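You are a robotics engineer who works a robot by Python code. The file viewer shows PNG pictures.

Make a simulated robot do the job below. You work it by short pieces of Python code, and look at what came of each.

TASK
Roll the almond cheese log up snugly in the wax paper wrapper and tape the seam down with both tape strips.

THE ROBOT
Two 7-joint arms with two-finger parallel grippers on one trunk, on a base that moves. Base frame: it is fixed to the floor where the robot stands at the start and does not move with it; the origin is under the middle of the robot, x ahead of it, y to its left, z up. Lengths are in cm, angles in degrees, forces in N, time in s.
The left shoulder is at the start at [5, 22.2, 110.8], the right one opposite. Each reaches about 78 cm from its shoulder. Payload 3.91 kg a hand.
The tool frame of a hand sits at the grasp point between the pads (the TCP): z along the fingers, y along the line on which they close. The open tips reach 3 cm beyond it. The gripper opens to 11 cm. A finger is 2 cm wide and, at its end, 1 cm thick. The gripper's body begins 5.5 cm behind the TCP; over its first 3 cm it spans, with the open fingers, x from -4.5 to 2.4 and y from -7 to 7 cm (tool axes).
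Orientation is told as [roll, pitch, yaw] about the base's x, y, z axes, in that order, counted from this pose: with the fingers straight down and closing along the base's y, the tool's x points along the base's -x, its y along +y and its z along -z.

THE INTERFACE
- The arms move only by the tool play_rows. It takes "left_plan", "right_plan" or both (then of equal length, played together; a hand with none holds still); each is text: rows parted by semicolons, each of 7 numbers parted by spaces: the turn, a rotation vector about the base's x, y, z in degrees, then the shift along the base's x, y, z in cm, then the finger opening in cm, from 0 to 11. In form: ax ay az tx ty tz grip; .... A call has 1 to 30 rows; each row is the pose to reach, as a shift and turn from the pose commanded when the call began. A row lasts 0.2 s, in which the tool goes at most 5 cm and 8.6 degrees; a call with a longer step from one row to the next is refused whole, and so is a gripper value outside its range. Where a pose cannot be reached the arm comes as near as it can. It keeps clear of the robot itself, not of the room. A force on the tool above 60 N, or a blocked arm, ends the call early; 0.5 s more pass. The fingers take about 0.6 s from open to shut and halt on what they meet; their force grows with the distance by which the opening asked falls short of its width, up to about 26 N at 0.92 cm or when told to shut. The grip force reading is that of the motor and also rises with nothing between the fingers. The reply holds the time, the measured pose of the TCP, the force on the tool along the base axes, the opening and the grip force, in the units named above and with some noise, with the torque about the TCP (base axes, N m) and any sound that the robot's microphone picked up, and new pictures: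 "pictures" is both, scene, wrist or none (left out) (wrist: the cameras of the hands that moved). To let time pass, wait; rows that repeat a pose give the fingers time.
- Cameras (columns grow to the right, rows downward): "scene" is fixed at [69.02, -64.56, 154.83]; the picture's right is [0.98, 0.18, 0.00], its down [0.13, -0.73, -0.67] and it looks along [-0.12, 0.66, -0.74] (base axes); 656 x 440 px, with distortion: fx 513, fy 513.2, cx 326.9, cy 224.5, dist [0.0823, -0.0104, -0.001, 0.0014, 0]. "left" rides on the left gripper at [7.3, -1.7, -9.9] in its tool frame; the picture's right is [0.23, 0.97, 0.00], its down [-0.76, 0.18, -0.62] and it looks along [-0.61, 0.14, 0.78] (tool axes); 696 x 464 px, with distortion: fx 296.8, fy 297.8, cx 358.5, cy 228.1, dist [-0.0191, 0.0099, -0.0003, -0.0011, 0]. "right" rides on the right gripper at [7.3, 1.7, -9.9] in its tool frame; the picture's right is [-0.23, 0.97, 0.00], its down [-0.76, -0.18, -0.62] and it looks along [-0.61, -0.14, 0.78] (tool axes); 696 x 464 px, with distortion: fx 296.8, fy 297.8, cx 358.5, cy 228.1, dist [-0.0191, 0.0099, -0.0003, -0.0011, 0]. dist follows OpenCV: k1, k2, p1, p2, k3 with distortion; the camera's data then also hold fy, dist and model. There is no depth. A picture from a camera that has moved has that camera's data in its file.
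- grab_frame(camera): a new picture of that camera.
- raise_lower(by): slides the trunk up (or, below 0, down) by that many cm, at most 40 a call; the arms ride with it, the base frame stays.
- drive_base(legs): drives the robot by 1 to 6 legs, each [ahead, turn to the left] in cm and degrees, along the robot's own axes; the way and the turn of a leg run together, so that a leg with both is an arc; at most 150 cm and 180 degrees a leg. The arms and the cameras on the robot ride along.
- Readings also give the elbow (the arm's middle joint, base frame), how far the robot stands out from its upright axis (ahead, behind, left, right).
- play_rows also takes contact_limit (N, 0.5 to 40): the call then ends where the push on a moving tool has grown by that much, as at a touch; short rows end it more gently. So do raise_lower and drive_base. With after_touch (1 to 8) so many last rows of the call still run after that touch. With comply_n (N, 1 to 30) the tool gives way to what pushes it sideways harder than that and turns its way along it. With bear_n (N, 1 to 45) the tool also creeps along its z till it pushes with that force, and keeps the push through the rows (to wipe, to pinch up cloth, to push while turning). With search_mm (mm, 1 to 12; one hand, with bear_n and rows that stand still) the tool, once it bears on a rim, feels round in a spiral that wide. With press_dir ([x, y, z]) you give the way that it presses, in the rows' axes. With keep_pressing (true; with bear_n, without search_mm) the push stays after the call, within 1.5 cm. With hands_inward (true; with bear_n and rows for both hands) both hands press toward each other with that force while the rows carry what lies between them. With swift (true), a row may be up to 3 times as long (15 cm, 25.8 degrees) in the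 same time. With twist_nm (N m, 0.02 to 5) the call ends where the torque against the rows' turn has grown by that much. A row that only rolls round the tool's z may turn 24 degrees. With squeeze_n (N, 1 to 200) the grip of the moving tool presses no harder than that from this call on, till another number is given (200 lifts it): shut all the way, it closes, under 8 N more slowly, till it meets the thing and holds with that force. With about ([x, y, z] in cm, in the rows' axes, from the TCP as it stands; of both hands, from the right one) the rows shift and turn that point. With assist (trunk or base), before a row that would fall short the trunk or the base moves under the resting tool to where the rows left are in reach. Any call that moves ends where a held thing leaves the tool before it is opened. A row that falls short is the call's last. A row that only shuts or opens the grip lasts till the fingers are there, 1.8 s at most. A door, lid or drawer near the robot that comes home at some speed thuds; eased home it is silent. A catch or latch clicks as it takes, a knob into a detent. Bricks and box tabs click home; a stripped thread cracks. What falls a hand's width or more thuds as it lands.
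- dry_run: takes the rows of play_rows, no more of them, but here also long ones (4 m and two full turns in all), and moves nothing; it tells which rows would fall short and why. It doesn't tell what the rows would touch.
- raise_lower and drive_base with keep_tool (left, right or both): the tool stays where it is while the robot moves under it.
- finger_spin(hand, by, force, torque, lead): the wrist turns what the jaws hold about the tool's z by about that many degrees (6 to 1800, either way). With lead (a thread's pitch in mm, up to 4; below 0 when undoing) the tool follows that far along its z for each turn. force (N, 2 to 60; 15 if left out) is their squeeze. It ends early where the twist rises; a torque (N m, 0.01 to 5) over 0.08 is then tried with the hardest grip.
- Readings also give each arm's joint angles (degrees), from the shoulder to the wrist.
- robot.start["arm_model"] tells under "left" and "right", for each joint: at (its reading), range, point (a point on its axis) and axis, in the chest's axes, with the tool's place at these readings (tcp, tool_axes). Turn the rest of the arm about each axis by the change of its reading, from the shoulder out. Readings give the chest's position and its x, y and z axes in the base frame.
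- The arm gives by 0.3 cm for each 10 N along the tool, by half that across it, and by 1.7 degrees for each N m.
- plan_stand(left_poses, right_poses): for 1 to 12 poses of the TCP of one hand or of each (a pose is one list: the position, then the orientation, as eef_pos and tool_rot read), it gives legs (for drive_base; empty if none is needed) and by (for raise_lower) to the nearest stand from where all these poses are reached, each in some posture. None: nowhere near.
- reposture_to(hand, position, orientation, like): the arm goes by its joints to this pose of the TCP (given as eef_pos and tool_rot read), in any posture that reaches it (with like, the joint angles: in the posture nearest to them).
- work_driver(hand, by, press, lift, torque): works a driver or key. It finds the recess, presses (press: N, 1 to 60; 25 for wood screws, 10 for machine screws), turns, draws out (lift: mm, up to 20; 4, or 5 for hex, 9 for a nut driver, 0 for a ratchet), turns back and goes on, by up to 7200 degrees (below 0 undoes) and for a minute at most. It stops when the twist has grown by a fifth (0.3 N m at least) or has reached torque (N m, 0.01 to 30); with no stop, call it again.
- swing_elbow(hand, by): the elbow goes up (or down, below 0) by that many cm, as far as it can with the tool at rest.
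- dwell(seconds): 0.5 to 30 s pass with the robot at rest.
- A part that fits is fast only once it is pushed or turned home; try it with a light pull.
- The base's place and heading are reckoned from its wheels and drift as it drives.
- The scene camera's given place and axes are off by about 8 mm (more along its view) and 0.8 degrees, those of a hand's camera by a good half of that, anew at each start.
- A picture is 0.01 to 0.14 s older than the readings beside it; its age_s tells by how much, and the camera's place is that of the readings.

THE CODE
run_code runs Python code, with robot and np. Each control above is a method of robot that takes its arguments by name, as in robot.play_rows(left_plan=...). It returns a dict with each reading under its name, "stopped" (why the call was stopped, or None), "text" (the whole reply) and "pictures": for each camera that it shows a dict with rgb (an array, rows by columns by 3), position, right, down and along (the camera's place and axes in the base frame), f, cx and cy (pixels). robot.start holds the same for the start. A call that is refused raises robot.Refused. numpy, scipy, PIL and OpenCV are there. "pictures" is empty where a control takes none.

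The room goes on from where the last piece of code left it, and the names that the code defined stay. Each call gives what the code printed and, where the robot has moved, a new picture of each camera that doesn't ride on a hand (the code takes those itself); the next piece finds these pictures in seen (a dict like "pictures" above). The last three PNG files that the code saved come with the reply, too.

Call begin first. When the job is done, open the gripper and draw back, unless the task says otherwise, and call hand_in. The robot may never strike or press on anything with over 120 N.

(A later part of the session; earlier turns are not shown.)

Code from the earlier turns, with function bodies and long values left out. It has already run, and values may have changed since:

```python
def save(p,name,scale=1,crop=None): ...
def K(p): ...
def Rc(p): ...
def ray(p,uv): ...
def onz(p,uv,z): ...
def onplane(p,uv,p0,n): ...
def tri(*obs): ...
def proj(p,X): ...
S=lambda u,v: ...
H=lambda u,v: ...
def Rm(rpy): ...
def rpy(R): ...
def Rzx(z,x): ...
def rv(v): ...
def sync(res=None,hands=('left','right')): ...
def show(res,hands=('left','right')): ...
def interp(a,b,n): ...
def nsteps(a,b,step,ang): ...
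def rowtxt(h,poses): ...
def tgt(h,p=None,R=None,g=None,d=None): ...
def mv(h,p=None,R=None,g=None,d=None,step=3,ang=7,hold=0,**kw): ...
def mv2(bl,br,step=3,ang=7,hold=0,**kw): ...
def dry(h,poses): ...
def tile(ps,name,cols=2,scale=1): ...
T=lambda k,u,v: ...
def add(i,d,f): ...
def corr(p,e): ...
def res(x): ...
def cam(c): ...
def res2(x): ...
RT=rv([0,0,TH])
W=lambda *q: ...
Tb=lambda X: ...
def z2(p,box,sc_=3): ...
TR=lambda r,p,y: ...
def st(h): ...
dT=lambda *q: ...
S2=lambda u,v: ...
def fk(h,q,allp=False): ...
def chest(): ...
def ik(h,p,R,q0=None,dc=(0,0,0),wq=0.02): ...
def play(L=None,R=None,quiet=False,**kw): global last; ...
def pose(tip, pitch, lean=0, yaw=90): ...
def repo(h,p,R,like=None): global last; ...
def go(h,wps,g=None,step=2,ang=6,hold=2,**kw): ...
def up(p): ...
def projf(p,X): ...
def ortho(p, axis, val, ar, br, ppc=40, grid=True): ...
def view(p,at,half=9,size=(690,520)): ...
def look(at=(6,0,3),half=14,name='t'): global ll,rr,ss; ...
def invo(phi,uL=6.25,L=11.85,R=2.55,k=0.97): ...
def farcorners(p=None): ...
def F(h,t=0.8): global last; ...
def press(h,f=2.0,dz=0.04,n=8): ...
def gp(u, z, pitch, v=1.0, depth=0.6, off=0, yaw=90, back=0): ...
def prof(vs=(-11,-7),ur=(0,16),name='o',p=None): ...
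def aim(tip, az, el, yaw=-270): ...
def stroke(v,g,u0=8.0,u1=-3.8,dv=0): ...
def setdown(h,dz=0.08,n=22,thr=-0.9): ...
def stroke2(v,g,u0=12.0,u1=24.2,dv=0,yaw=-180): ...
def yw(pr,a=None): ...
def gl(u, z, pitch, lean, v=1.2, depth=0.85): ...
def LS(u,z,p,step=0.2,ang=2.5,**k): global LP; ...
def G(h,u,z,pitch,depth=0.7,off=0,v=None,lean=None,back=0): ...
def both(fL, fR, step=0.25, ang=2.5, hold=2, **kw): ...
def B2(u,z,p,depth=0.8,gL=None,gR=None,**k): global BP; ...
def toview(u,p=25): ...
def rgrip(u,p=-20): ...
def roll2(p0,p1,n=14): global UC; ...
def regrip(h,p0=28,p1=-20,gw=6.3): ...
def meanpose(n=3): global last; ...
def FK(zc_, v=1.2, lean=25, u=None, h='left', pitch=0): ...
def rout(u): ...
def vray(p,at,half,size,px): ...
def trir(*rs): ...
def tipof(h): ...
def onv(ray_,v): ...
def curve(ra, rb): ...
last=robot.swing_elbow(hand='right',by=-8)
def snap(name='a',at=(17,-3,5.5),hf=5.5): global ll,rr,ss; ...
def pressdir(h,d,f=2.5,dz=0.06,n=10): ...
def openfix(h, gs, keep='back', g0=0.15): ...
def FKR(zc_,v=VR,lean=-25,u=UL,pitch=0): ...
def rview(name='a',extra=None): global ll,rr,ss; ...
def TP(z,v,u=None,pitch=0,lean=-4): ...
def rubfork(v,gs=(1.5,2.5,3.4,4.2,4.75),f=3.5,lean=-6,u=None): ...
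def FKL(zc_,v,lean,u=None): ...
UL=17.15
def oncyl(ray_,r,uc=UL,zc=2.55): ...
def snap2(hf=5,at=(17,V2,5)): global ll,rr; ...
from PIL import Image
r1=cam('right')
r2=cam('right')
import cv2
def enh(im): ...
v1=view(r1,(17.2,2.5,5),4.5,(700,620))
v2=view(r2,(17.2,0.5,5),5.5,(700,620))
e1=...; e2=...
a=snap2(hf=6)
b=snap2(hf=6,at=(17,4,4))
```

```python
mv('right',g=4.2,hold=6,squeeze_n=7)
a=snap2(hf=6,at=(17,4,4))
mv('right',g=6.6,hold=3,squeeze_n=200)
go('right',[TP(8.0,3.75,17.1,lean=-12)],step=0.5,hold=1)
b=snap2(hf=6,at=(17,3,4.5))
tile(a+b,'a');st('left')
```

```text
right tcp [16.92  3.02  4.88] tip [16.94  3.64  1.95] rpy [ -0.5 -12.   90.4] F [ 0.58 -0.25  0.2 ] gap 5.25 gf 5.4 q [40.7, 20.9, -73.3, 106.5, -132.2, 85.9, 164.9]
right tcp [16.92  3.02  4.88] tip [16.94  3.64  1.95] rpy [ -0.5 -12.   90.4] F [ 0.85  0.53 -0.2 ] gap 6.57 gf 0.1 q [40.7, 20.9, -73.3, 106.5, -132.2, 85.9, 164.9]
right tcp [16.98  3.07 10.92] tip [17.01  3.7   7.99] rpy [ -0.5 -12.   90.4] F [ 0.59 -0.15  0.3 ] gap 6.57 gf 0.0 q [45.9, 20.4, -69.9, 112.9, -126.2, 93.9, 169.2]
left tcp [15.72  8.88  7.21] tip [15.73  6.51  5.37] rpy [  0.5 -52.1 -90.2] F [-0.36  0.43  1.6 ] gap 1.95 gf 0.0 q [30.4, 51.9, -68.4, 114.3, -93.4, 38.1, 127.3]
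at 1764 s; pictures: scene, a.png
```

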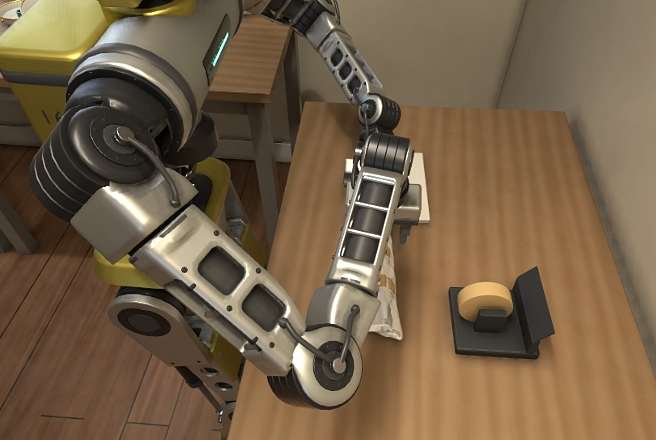

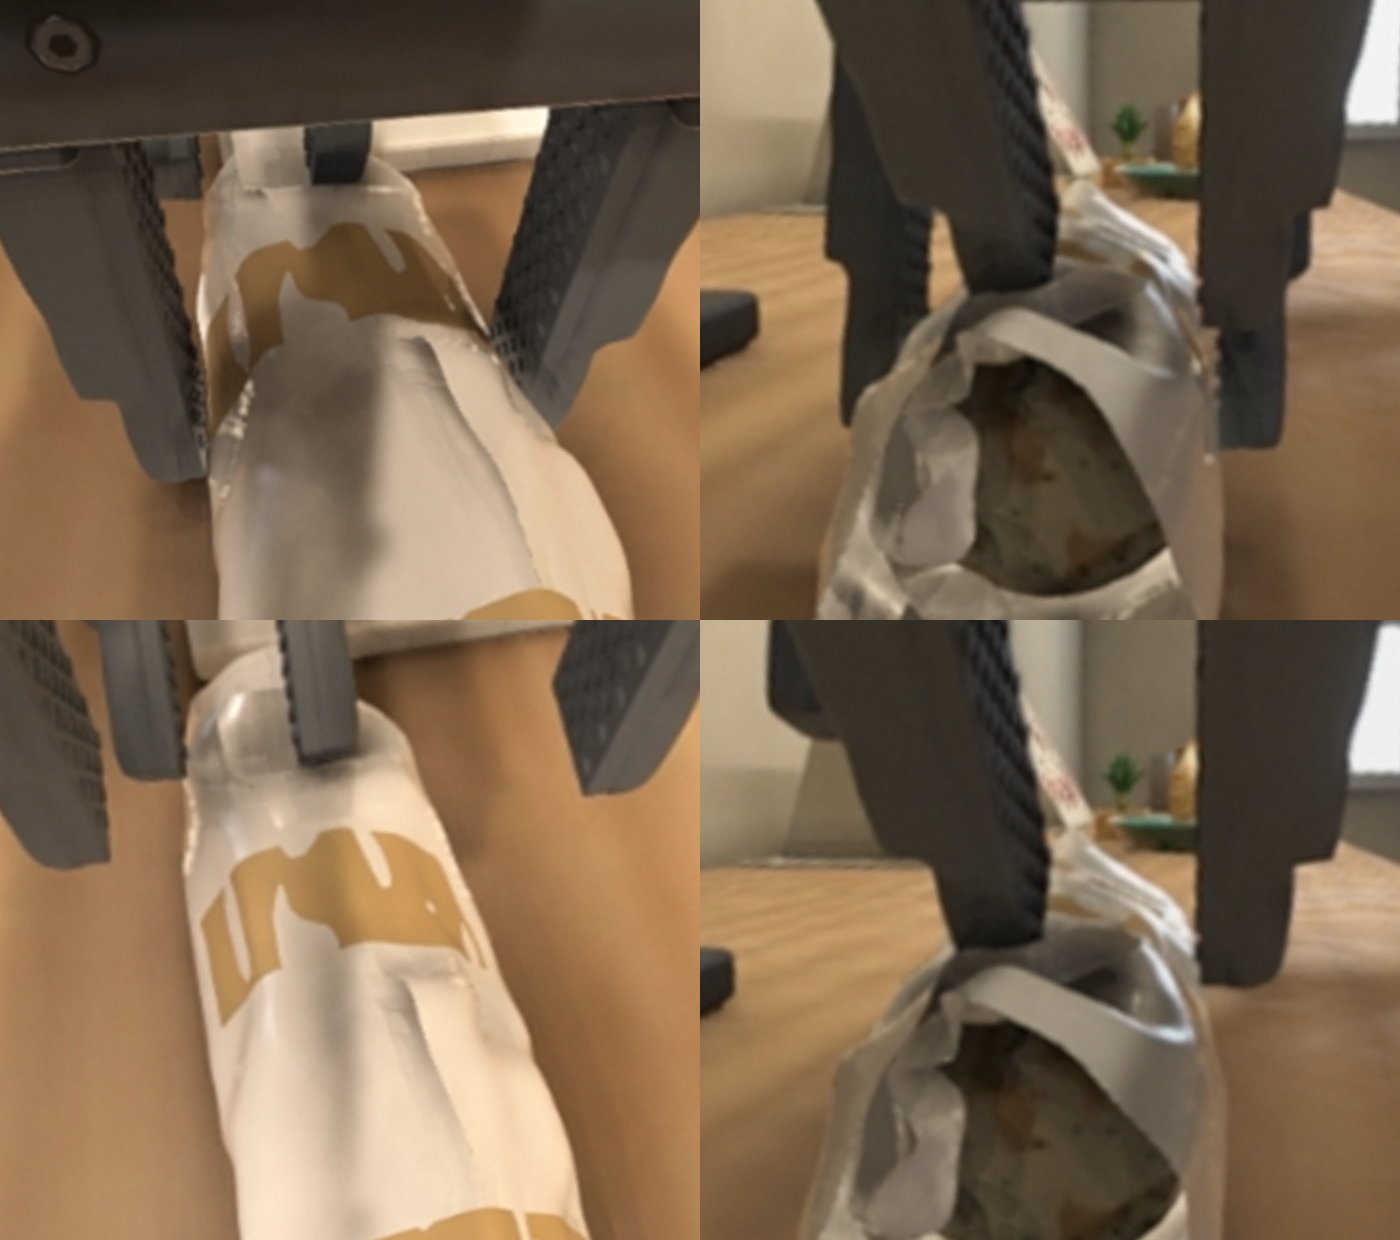

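```python
go('right',[list(TP(11,0,17.1,lean=-18))+[10]],step=1,hold=0,quiet=True,squeeze_n=200)
r1=cam('right')
mv('left',d=dT(0,0,0.9),step=0.1,hold=3)
mv('left',d=dT(0,1.5,2.0),step=0.4,hold=3)
r2=cam('right');ll=cam('left');ss=cam('scene')
tile([view(r1,(17,2,4),9,(700,620)),view(r2,(17,2,4),9,(700,620)),view(ll,(17,7,3.5),6,(700,620)),view(ss,(UL,0,3),14,(700,620))],'a')
```

```text
left tcp [15.67  8.83  8.02] tip [15.68  6.46  6.17] rpy [  0.4 -51.9 -90.2] F [ 0.11  0.09 -0.5 ] gap 1.95 gf 0.0 q [31.1, 52.6, -68.0, 115.7, -93.6, 38.9, 128.8]
left tcp [15.59 10.24 10.06] tip [15.6   7.88  8.21] rpy [  0.3 -51.9 -90.2] F [-0.03  0.81  0.7 ] gap 1.95 gf 0.0 q [31.9, 56.2, -66.3, 118.8, -90.8, 40.1, 128.6]
at 1770 s; pictures: scene, a.png
```

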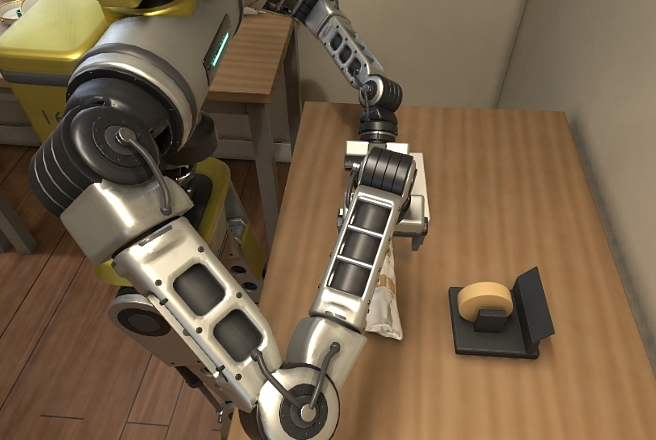

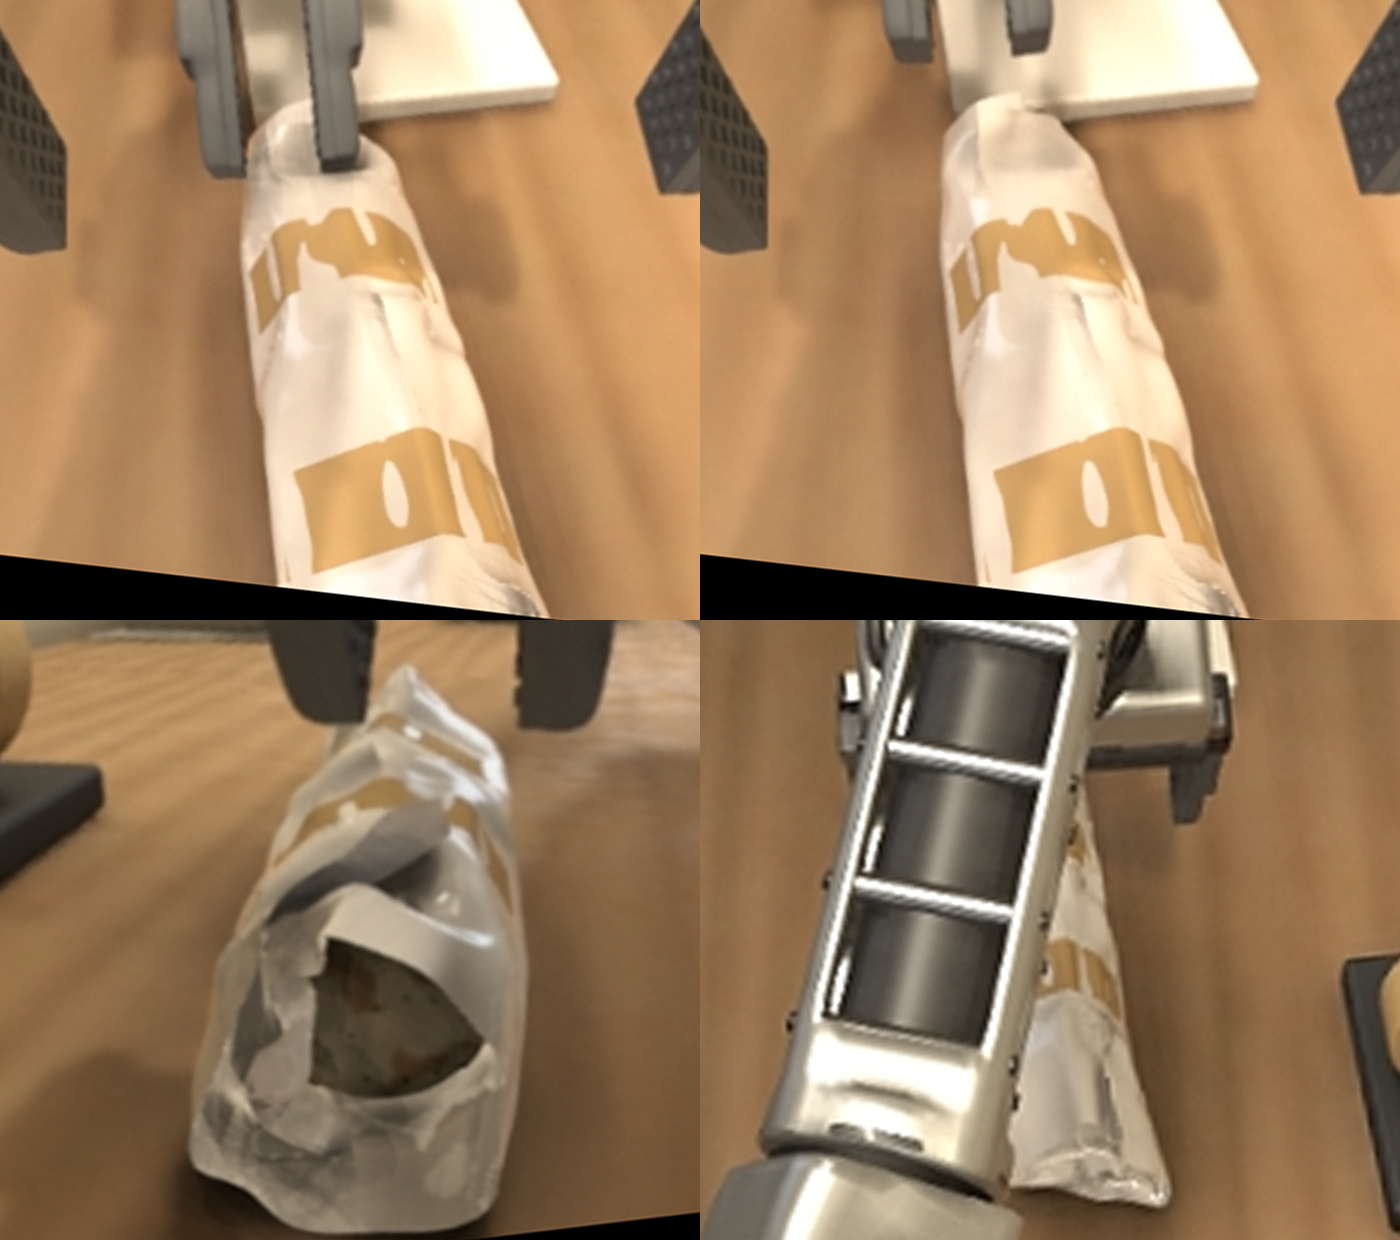

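```python
go('left',[list(pose((UL-1.7,14,9.0),0,56,270))+[10],pose((UL-1.7,19.5,7.0),0,60,270)],step=1.2,ang=4,quiet=True,squeeze_n=200)
go('right',[pose((UL+0.5,-6,12),0,-28,-270)],step=1.3,ang=5,quiet=True)
r1=cam('right')
rview(None) if False else None
go('right',[list(pose((UL+1.0,-13,11),0,-40,-270))+[10]],step=1.3,ang=5,quiet=True)
r2=cam('right')
go('right',[pose((UL+1.7,-17.5,6.0),0,-62,-270)],step=1.3,ang=5,quiet=True)
rr=cam('right');ss=cam('scene');ll=cam('left')
tile([view(rr,(UL,-7,3.2),6.0,(700,620)),view(ll,(UL,8,3),6,(700,620)),view(r1,(UL,-2,3),10,(700,620)),view(r2,(UL,-4,3),10,(700,620))],'a')
tile([ortho(rr,'v',-6.7,(UL-5.5,UL+5.5),(-1.5,8),63),ortho(ll,'v',8.2,(UL-5.5,UL+5.5),(-1.5,8),63),view(ss,(UL,0,3),14,(700,620))],'b')
```

```text
at 1779 s; pictures: scene, a.png, b.png
```

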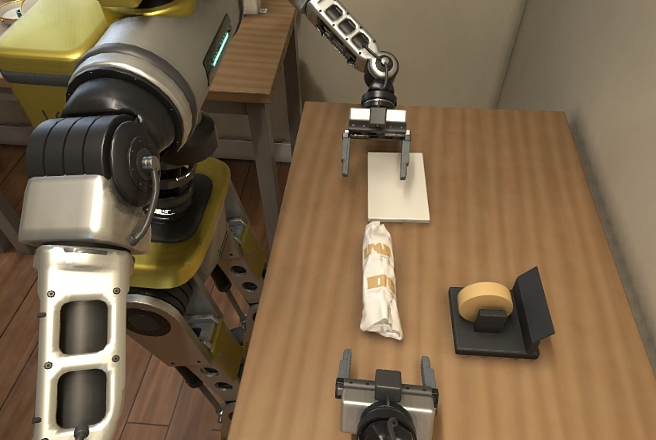

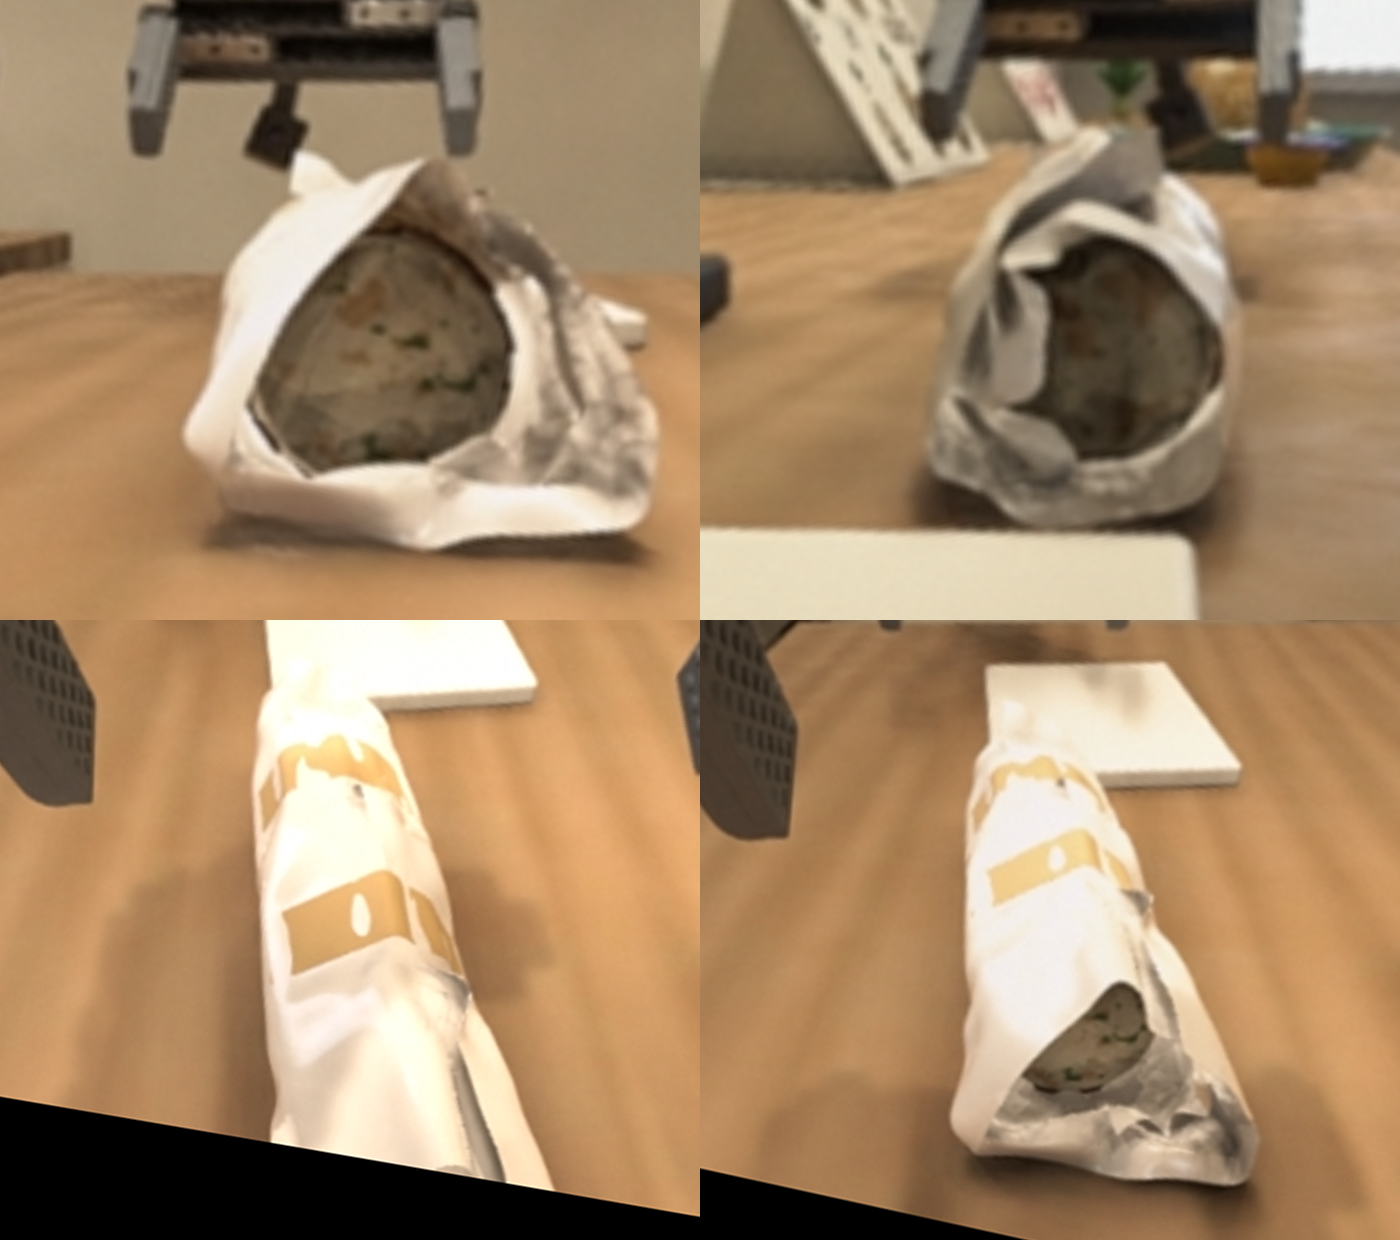

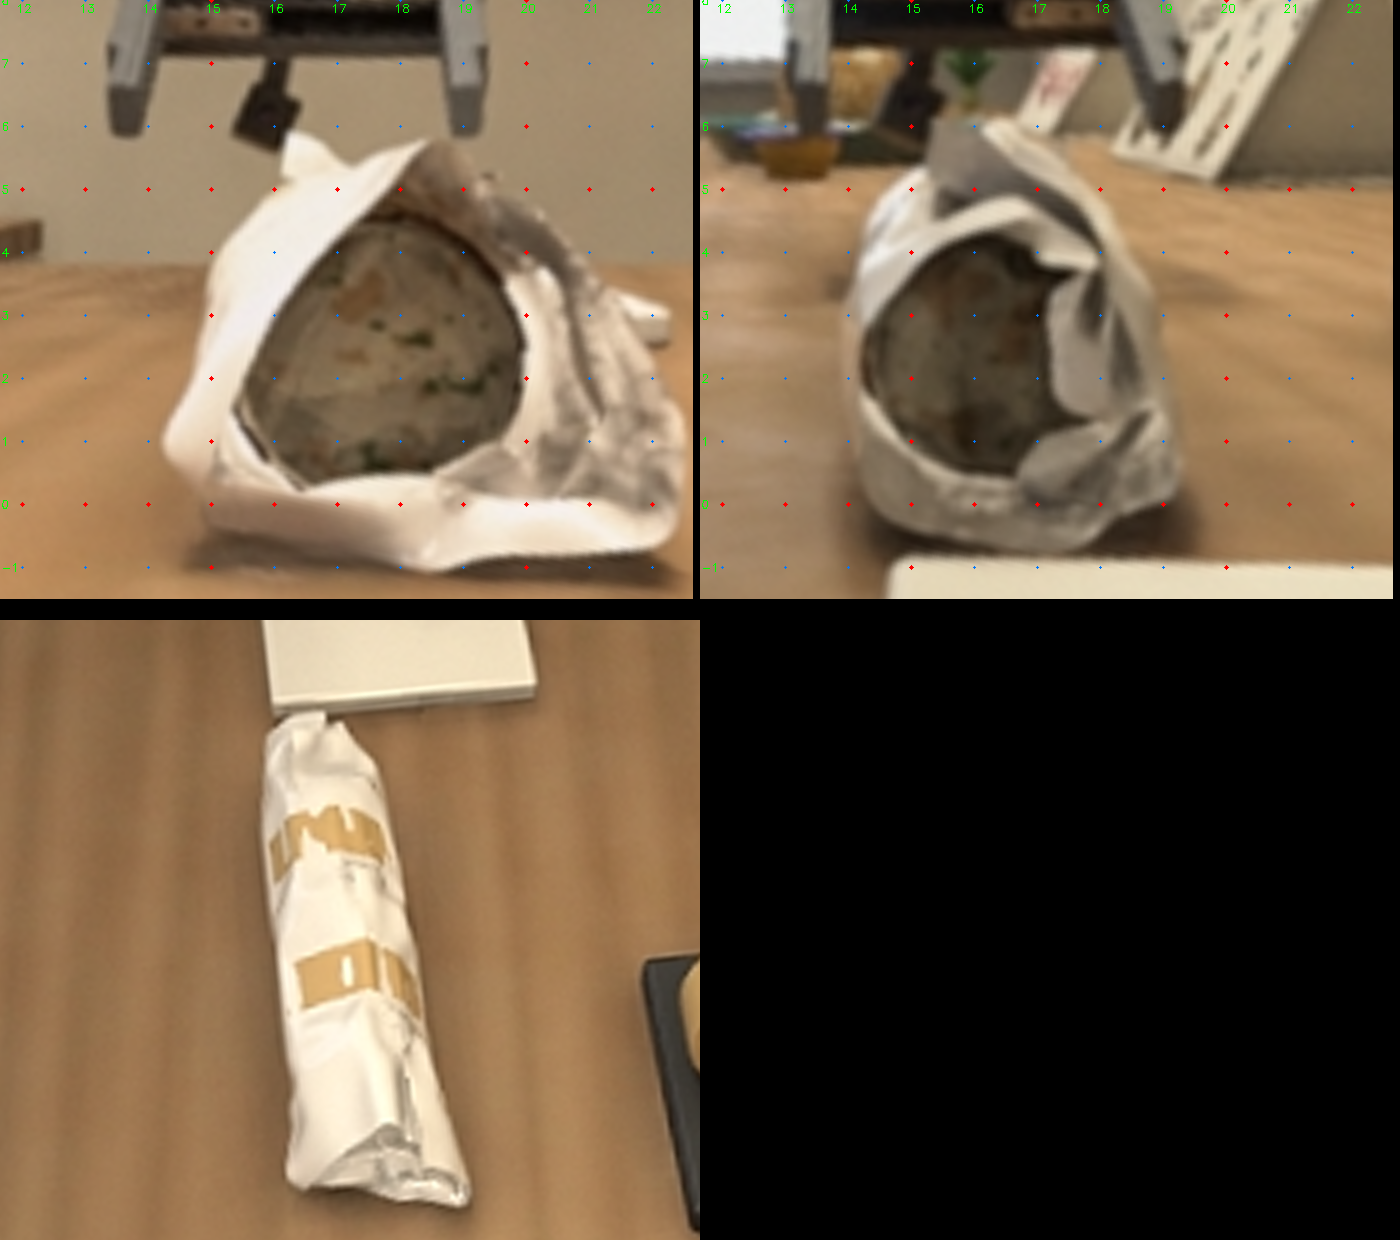

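```python
wp=[pose((UL-2,17,14),0,45,270),pose((UL-3,12,16),0,25,300),pose((UL-3,6,14),-10,10,335),pose((UL-1.5,1.5,11),-20,0,360)]
dry('left',[list(w)+[11] for w in wp])
p,R=wp[-1]
print('cam',Tb(p+R@np.array([7.3,-1.7,-9.9])),RT.T@R@np.array([-.61,.14,.78]))
st('left');st('right')
```

```text
left hand would fall short: row 2, 3, 4 (row 2: joint 6, 7 at its end (1 is at the shoulder); short by 0.7 cm and 4.0 degrees; another posture of the arm reaches the last pose; with assist the robot looks for a place from which the rows are in reach)
cam [ 4.38 -0.2  20.63] [ 0.84  0.14 -0.52]
left tcp [15.28 22.3   8.63] tip [15.28 19.7   7.13] rpy [  0.  -60.1 -90.1] F [ 1.57 -0.44  0.4 ] gap 10.02 gf 0.1 q [16.5, 70.4, -53.2, 107.2, -49.5, 46.9, 81.6]
right tcp [ 18.71 -20.13   7.38] tip [ 18.73 -17.48   5.97] rpy [ -0.5 -61.9  90.1] F [-0.29  0.13  0.1 ] gap 9.95 gf 0.1 q [8.3, 60.5, -34.4, 93.7, -55.0, 62.9, 80.7]
at 1779 s; pictures: scene
```

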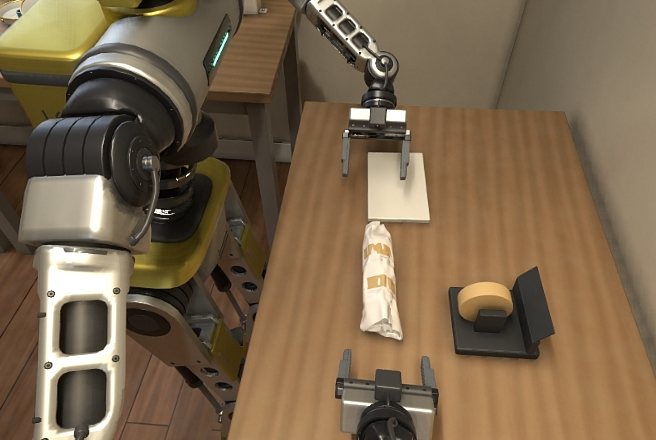

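```python
wp=[pose((UL+1,-16,13),0,-40,-270),pose((UL+1,-10,15),0,-10,-235),pose((UL+0.5,-2,11.5),15,0,-180)]
wp2=[pose((UL+0.5,-3,15),0,0,-135),pose((UL,-3,16),0,0,-90),pose((UL-0.5,-2,15),0,0,-45),pose((UL-1.0,-0.5,11),-18,0,0)]
r=dry('right',[list(w)+[11] for w in wp+wp2])
```

```text
right hand would fall short: row 5, 6, 7 (row 5: the arm would meet the robot's body; short by 0.5 cm and 130.0 degrees; another posture of the arm reaches the last pose; with assist the robot looks for a place from which the rows are in reach)
at 1779 s; pictures: scene
```

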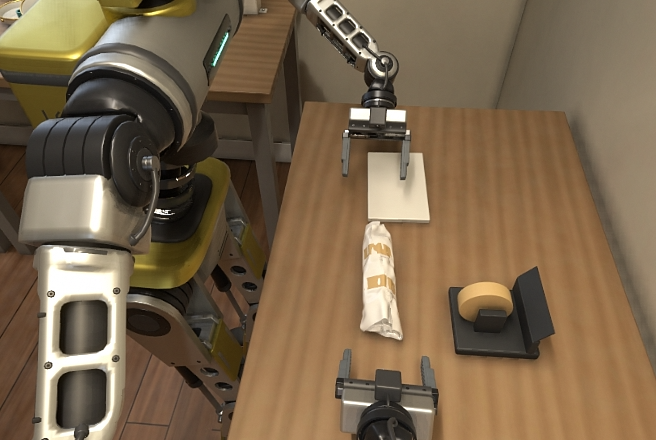

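```python
go('right',[list(w)+[11] for w in wp],step=2,ang=6,hold=3,squeeze_n=200)
rr=cam('right')
v1=view(rr,(UL,0,3.5),13,(1400,620))
tile([v1],'a');Image.fromarray(np.vstack([v1,enh(v1)])).save('a.png')
r=dry('right',[list(w)+[11] for w in wp2])
```

```text
right tcp [18.17 -2.04 14.41] tip [17.4  -2.02 11.51] rpy [  -0.5  -15.  -179.7] F [-0.71 -0.04  0.1 ] gap 10.96 gf 0.0 q [63.2, 23.5, -77.0, 104.0, -98.6, 100.0, 78.1]
every row is in reach
at 1784 s; pictures: scene, a.png
```

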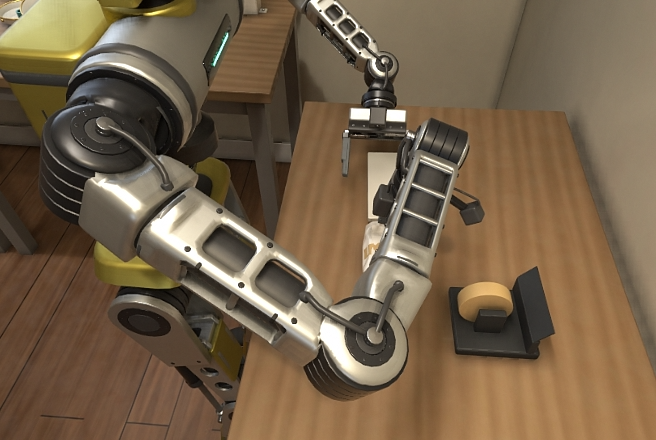

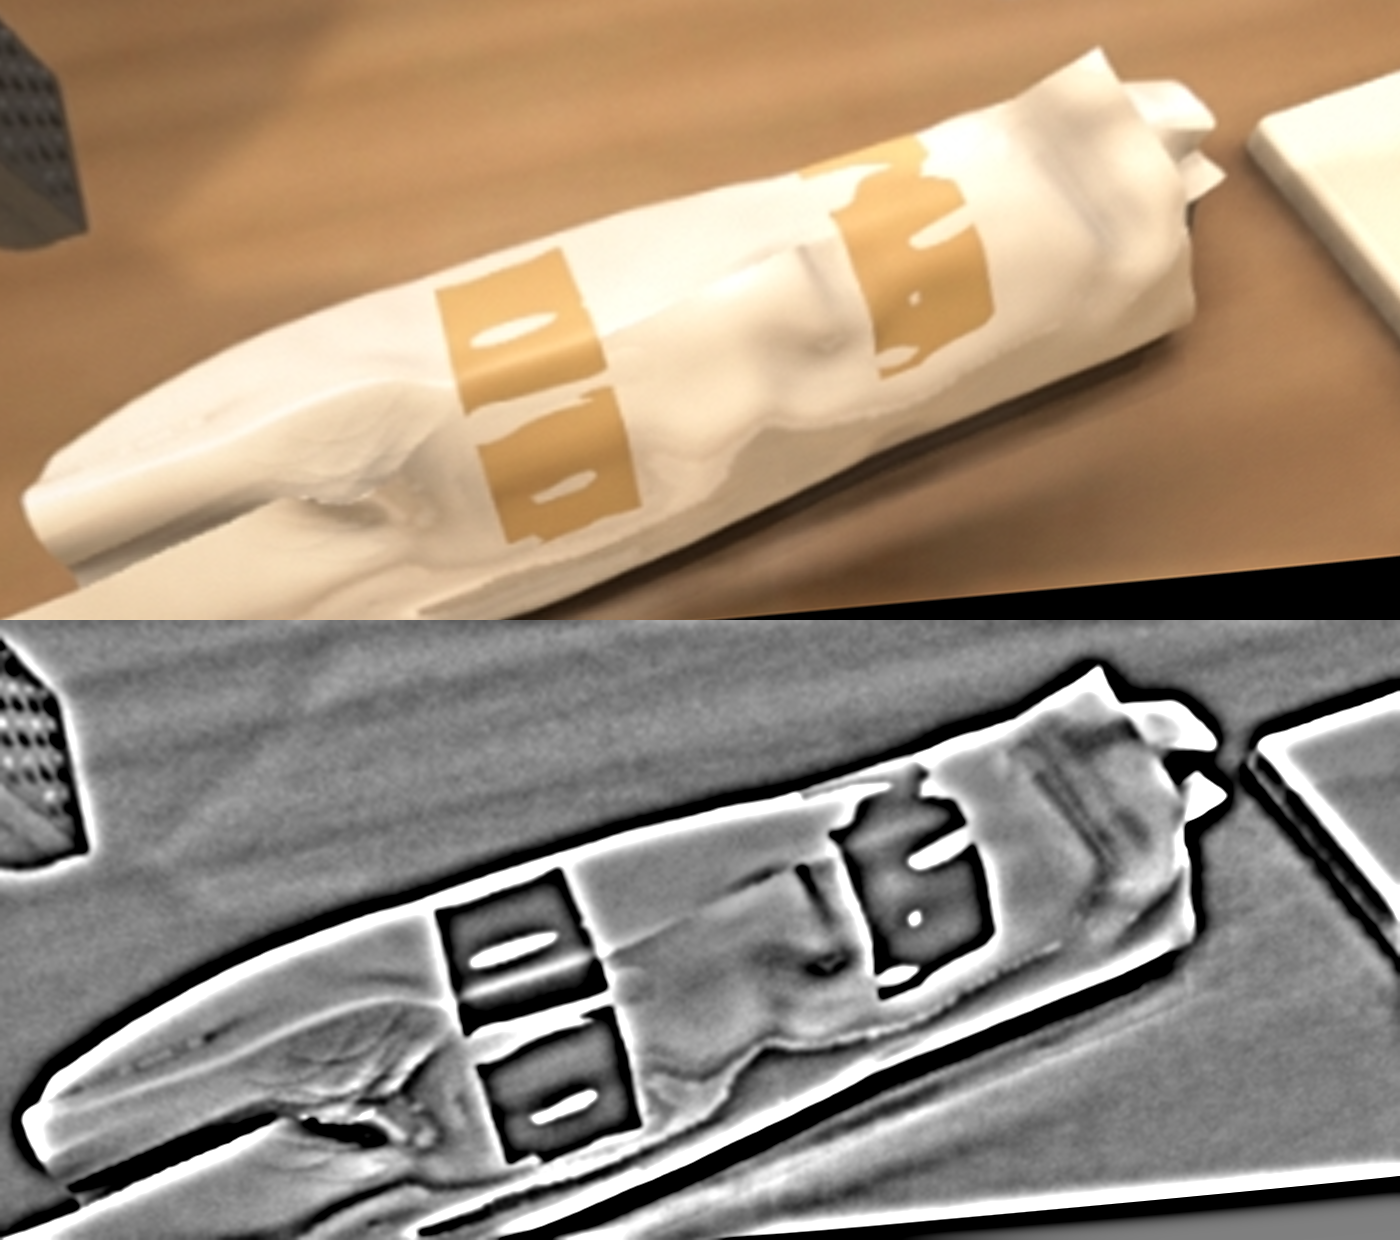

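```python
go('right',[list(w)+[11] for w in wp2[:2]],step=2,ang=7,hold=2,squeeze_n=200)
r90=cam('right')
go('right',[list(w)+[11] for w in wp2[2:]],step=2,ang=7,hold=3,squeeze_n=200)
rr=cam('right')
v1=view(rr,(UL,0,3.5),14,(1400,620))
Image.fromarray(np.vstack([v1,enh(v1)])).save('a.png')
tile([view(r90,(UL,0,3.5),14,(700,900))],'b')
```

```text
right tcp [17.08 -3.   19.02] tip [17.07 -2.98 16.02] rpy [ -0.1   0.3 -89.7] F [-0.27  0.32 -0.8 ] gap 10.96 gf 0.1 q [73.6, 27.9, -82.2, 120.3, -102.4, 97.1, 0.2]
right tcp [15.18 -0.45 13.81] tip [16.1  -0.48 10.96] rpy [ -0.6 -17.9   0.1] F [0.71 0.04 0.6 ] gap 10.96 gf 0.0 q [78.1, 19.9, -103.2, 127.2, -126.0, 90.2, -69.6]
at 1791 s; pictures: scene, a.png, b.png
```

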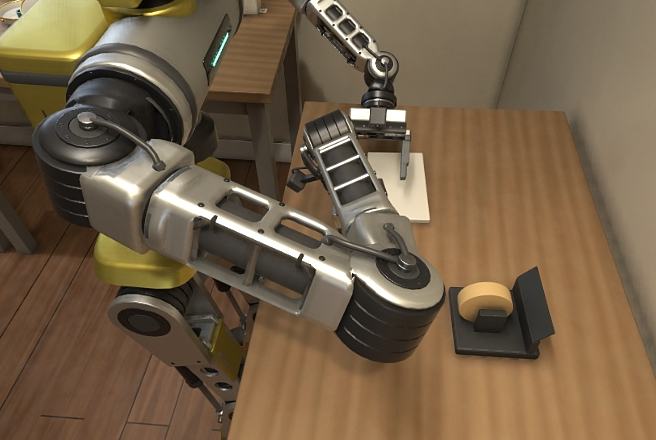

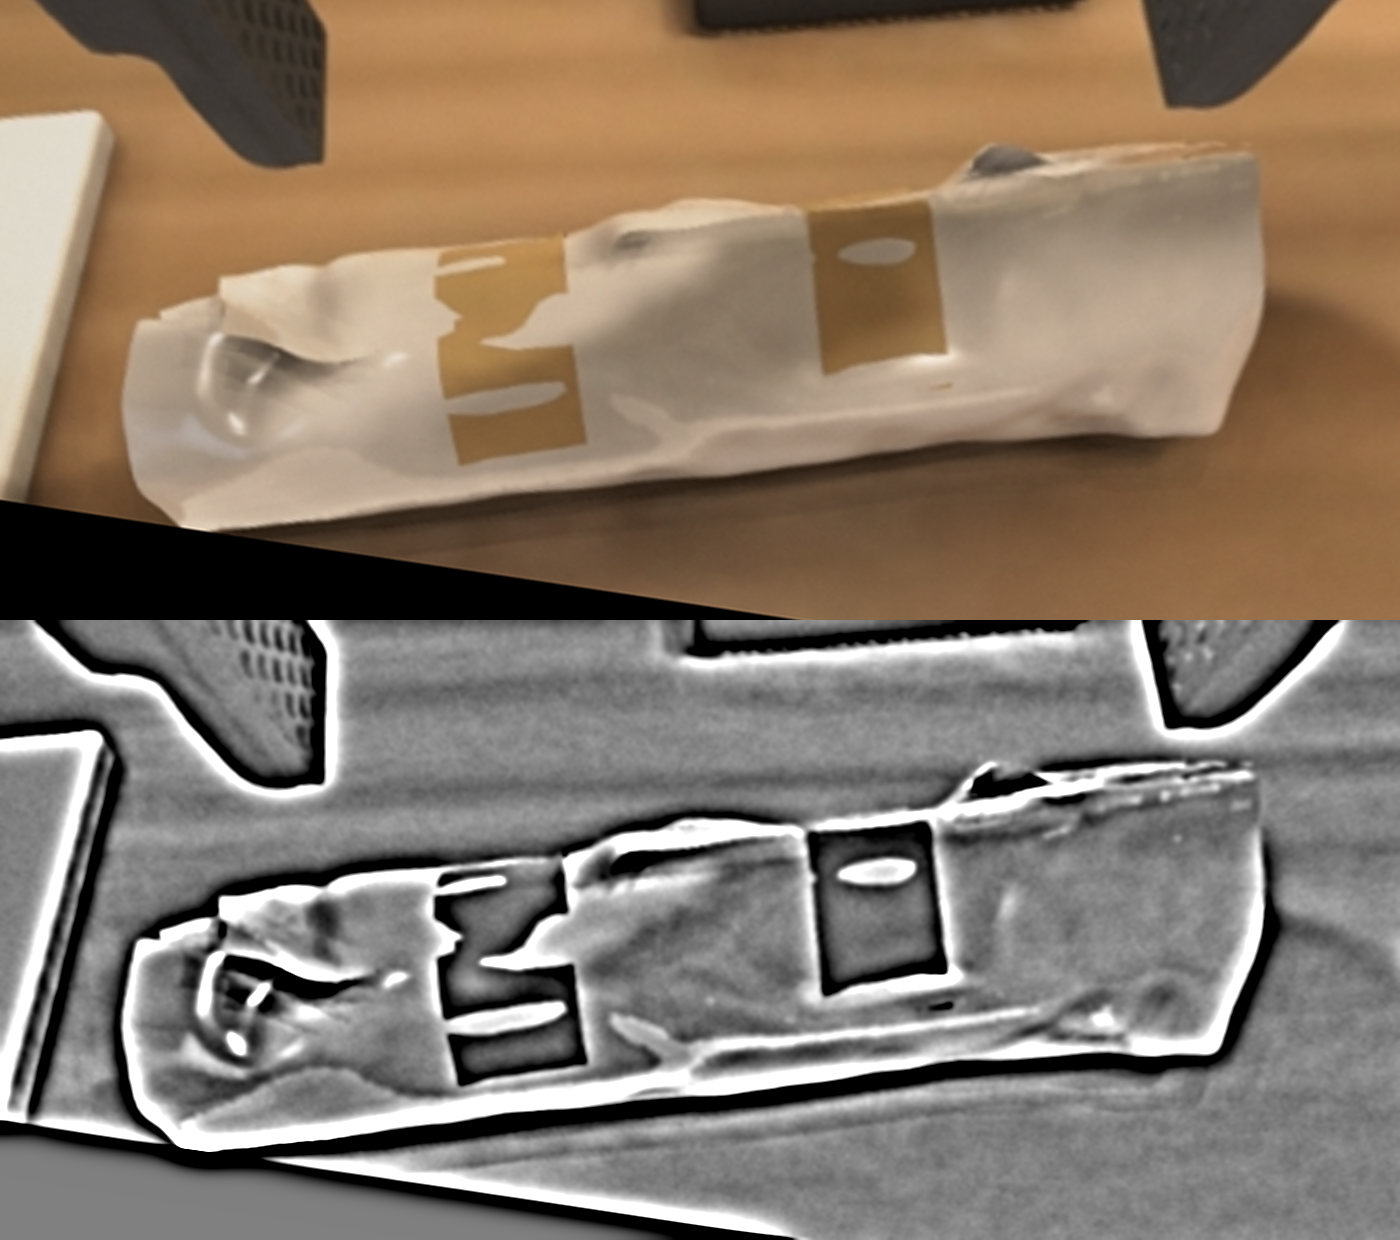

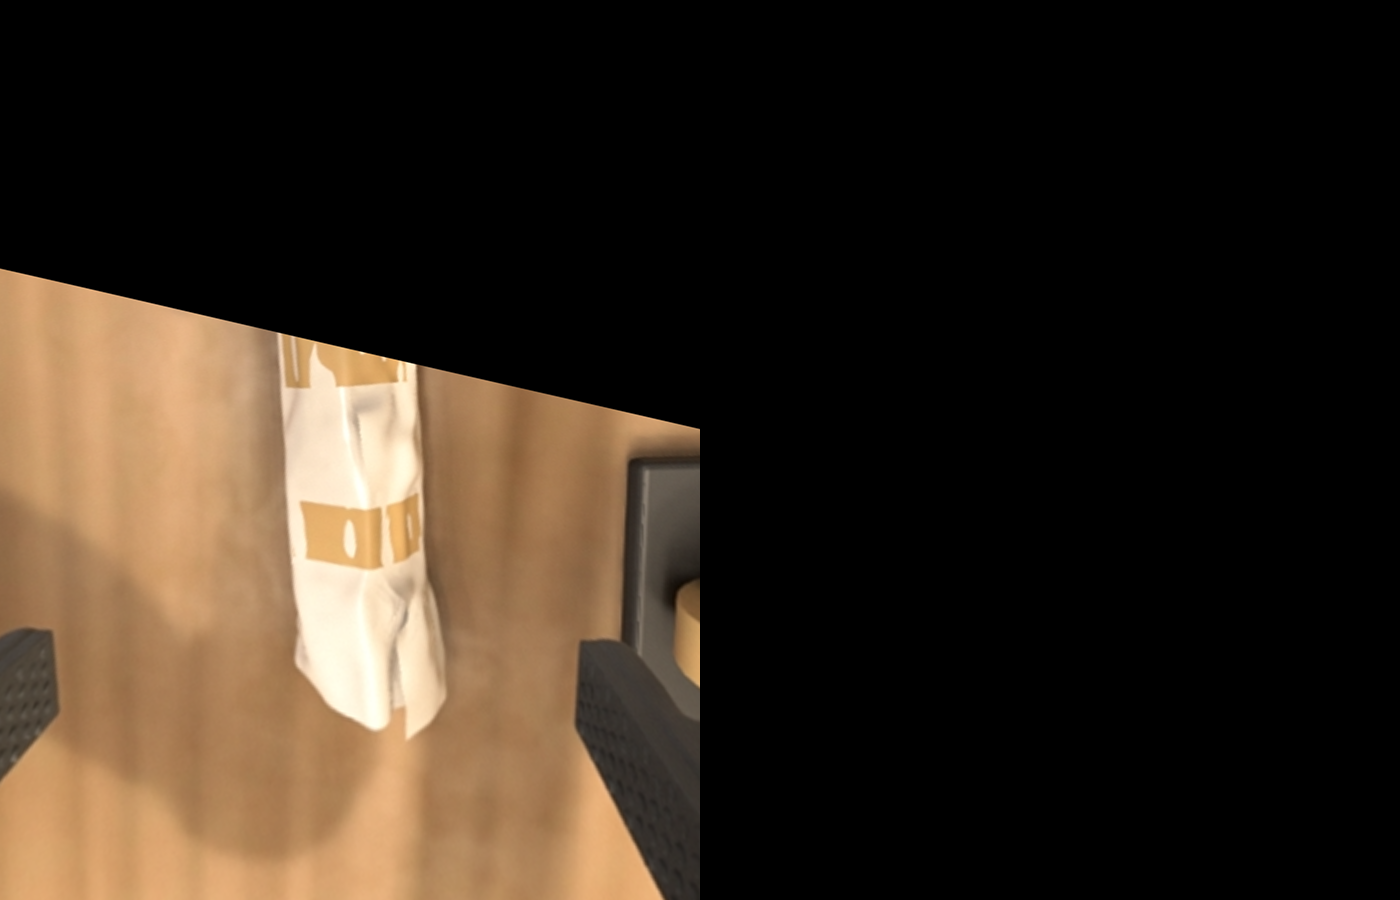

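```python
TPold=TP
def TP(z,v,u=None,pitch=0,lean=0): return pose((UL if u is None else u,v,z),pitch,lean,-90)
wp=[pose((UL-0.5,1,13),-5,0,-40),TP(11,4.2,17.0)]
dry('right',[list(w)+[11] for w in wp]+[list(TP(2,4.2,17.0))+[5.6]])
print(Tb(np.array(last['left_eef_pos'])))
```

```text
every row is in reach
[15.28 22.29  8.63]
at 1791 s; pictures: scene
```

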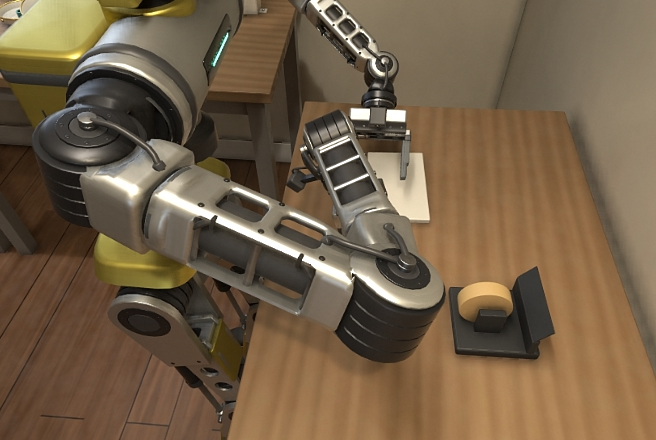

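```python
go('right',[list(w)+[11] for w in wp[:1]]+[list(wp[1])+[6]],step=2,ang=6,hold=1,squeeze_n=200,quiet=True)
go('right',[list(TP(6.4,4.2,17.0))+[5.4]],step=0.7,hold=3,squeeze_n=200)
rr=cam('right');ll=cam('left')
tile([view(rr,(17,4,4.5),6,(700,620)),view(ll,(17,4,4.5),6,(700,620)),ortho(rr,'v',4.2,(UL-5.5,UL+5.5),(-1.5,8),63),ortho(ll,'v',4.2,(UL-5.5,UL+5.5),(-1.5,8),63)],'a')
```

```text
right tcp [16.93  4.25  9.46] tip [16.91  4.25  6.46] rpy [ -0.5  -0.1 -89.7] F [ 0.42  0.17 -0.6 ] gap 5.35 gf 0.0 q [62.5, 13.6, -88.9, 104.3, -116.7, 91.4, -0.3]
at 1797 s; pictures: scene, a.png
```

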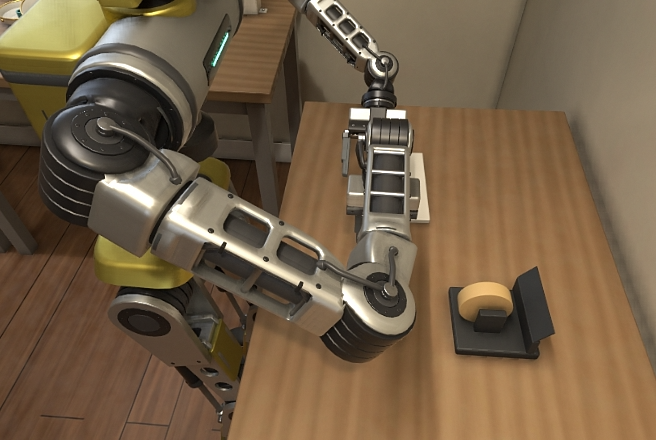

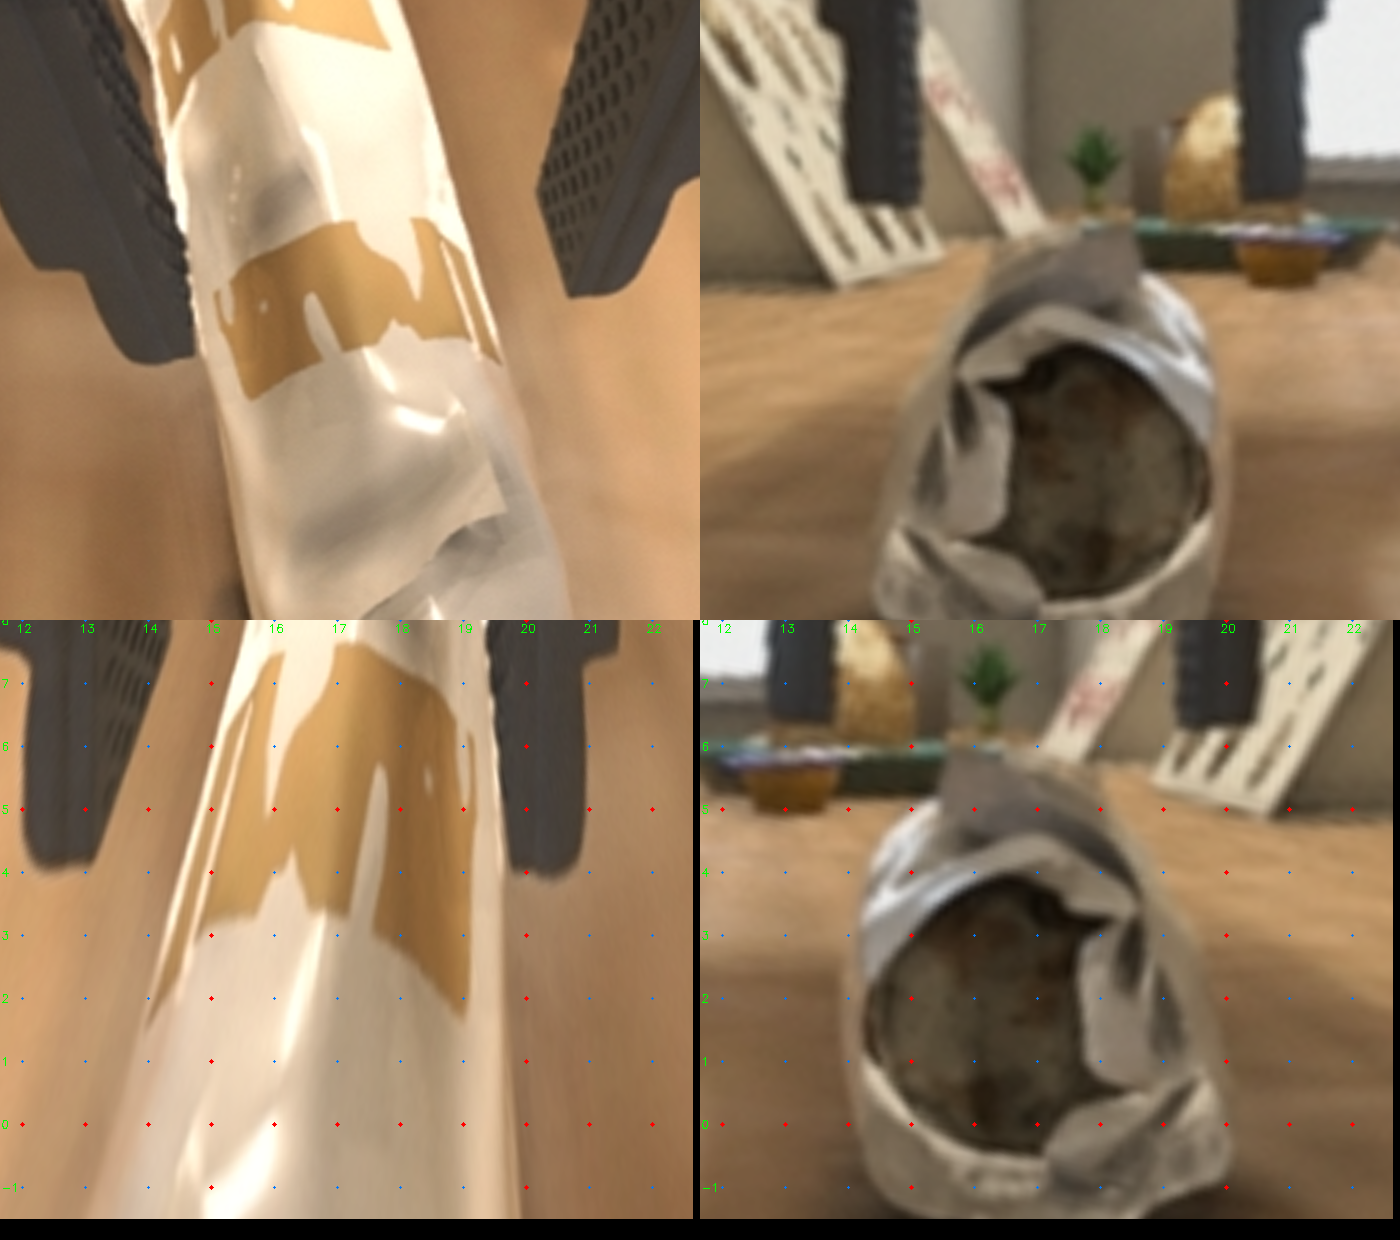

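```python
rubfork(4.2,gs=(0.4,1.6,2.8,3.8),f=3.0,lean=0,u=17.05)
mv('right',d=[0,0,0.4],step=0.2,quiet=True)
go('right',[TP(7.0,4.2,17.0)],step=0.5,hold=1,quiet=True)
mv('right',g=8,hold=2,squeeze_n=200)
rr=cam('right');ll=cam('left');ss=cam('scene')
tile([view(rr,(17,2,4.5),7,(700,620)),view(ll,(17,4,3.5),6,(700,620))],'a')
```

```text
0.4 4 [-0.3 -0.4  4.5] [17.05  4.2   4.79] 0.1
1.6 2 [ 0.2 -0.6  5.1] [17.05  4.2   4.81] 0.1
2.8 2 [-0.3 -0.5  4.8] [17.05  4.2   4.53] 0.0
3.8 2 [0.9 0.3 3.5] [17.05  4.2   4.11] 0.8
right tcp [16.88  4.26 10.  ] tip [16.85  4.25  7.  ] rpy [ -0.4  -0.2 -89.7] F [-0.03 -0.4   0.4 ] gap 8.02 gf 0.0 q [63.1, 13.5, -88.6, 104.7, -116.0, 91.9, 0.0]
at 1826 s; pictures: scene, a.png
```

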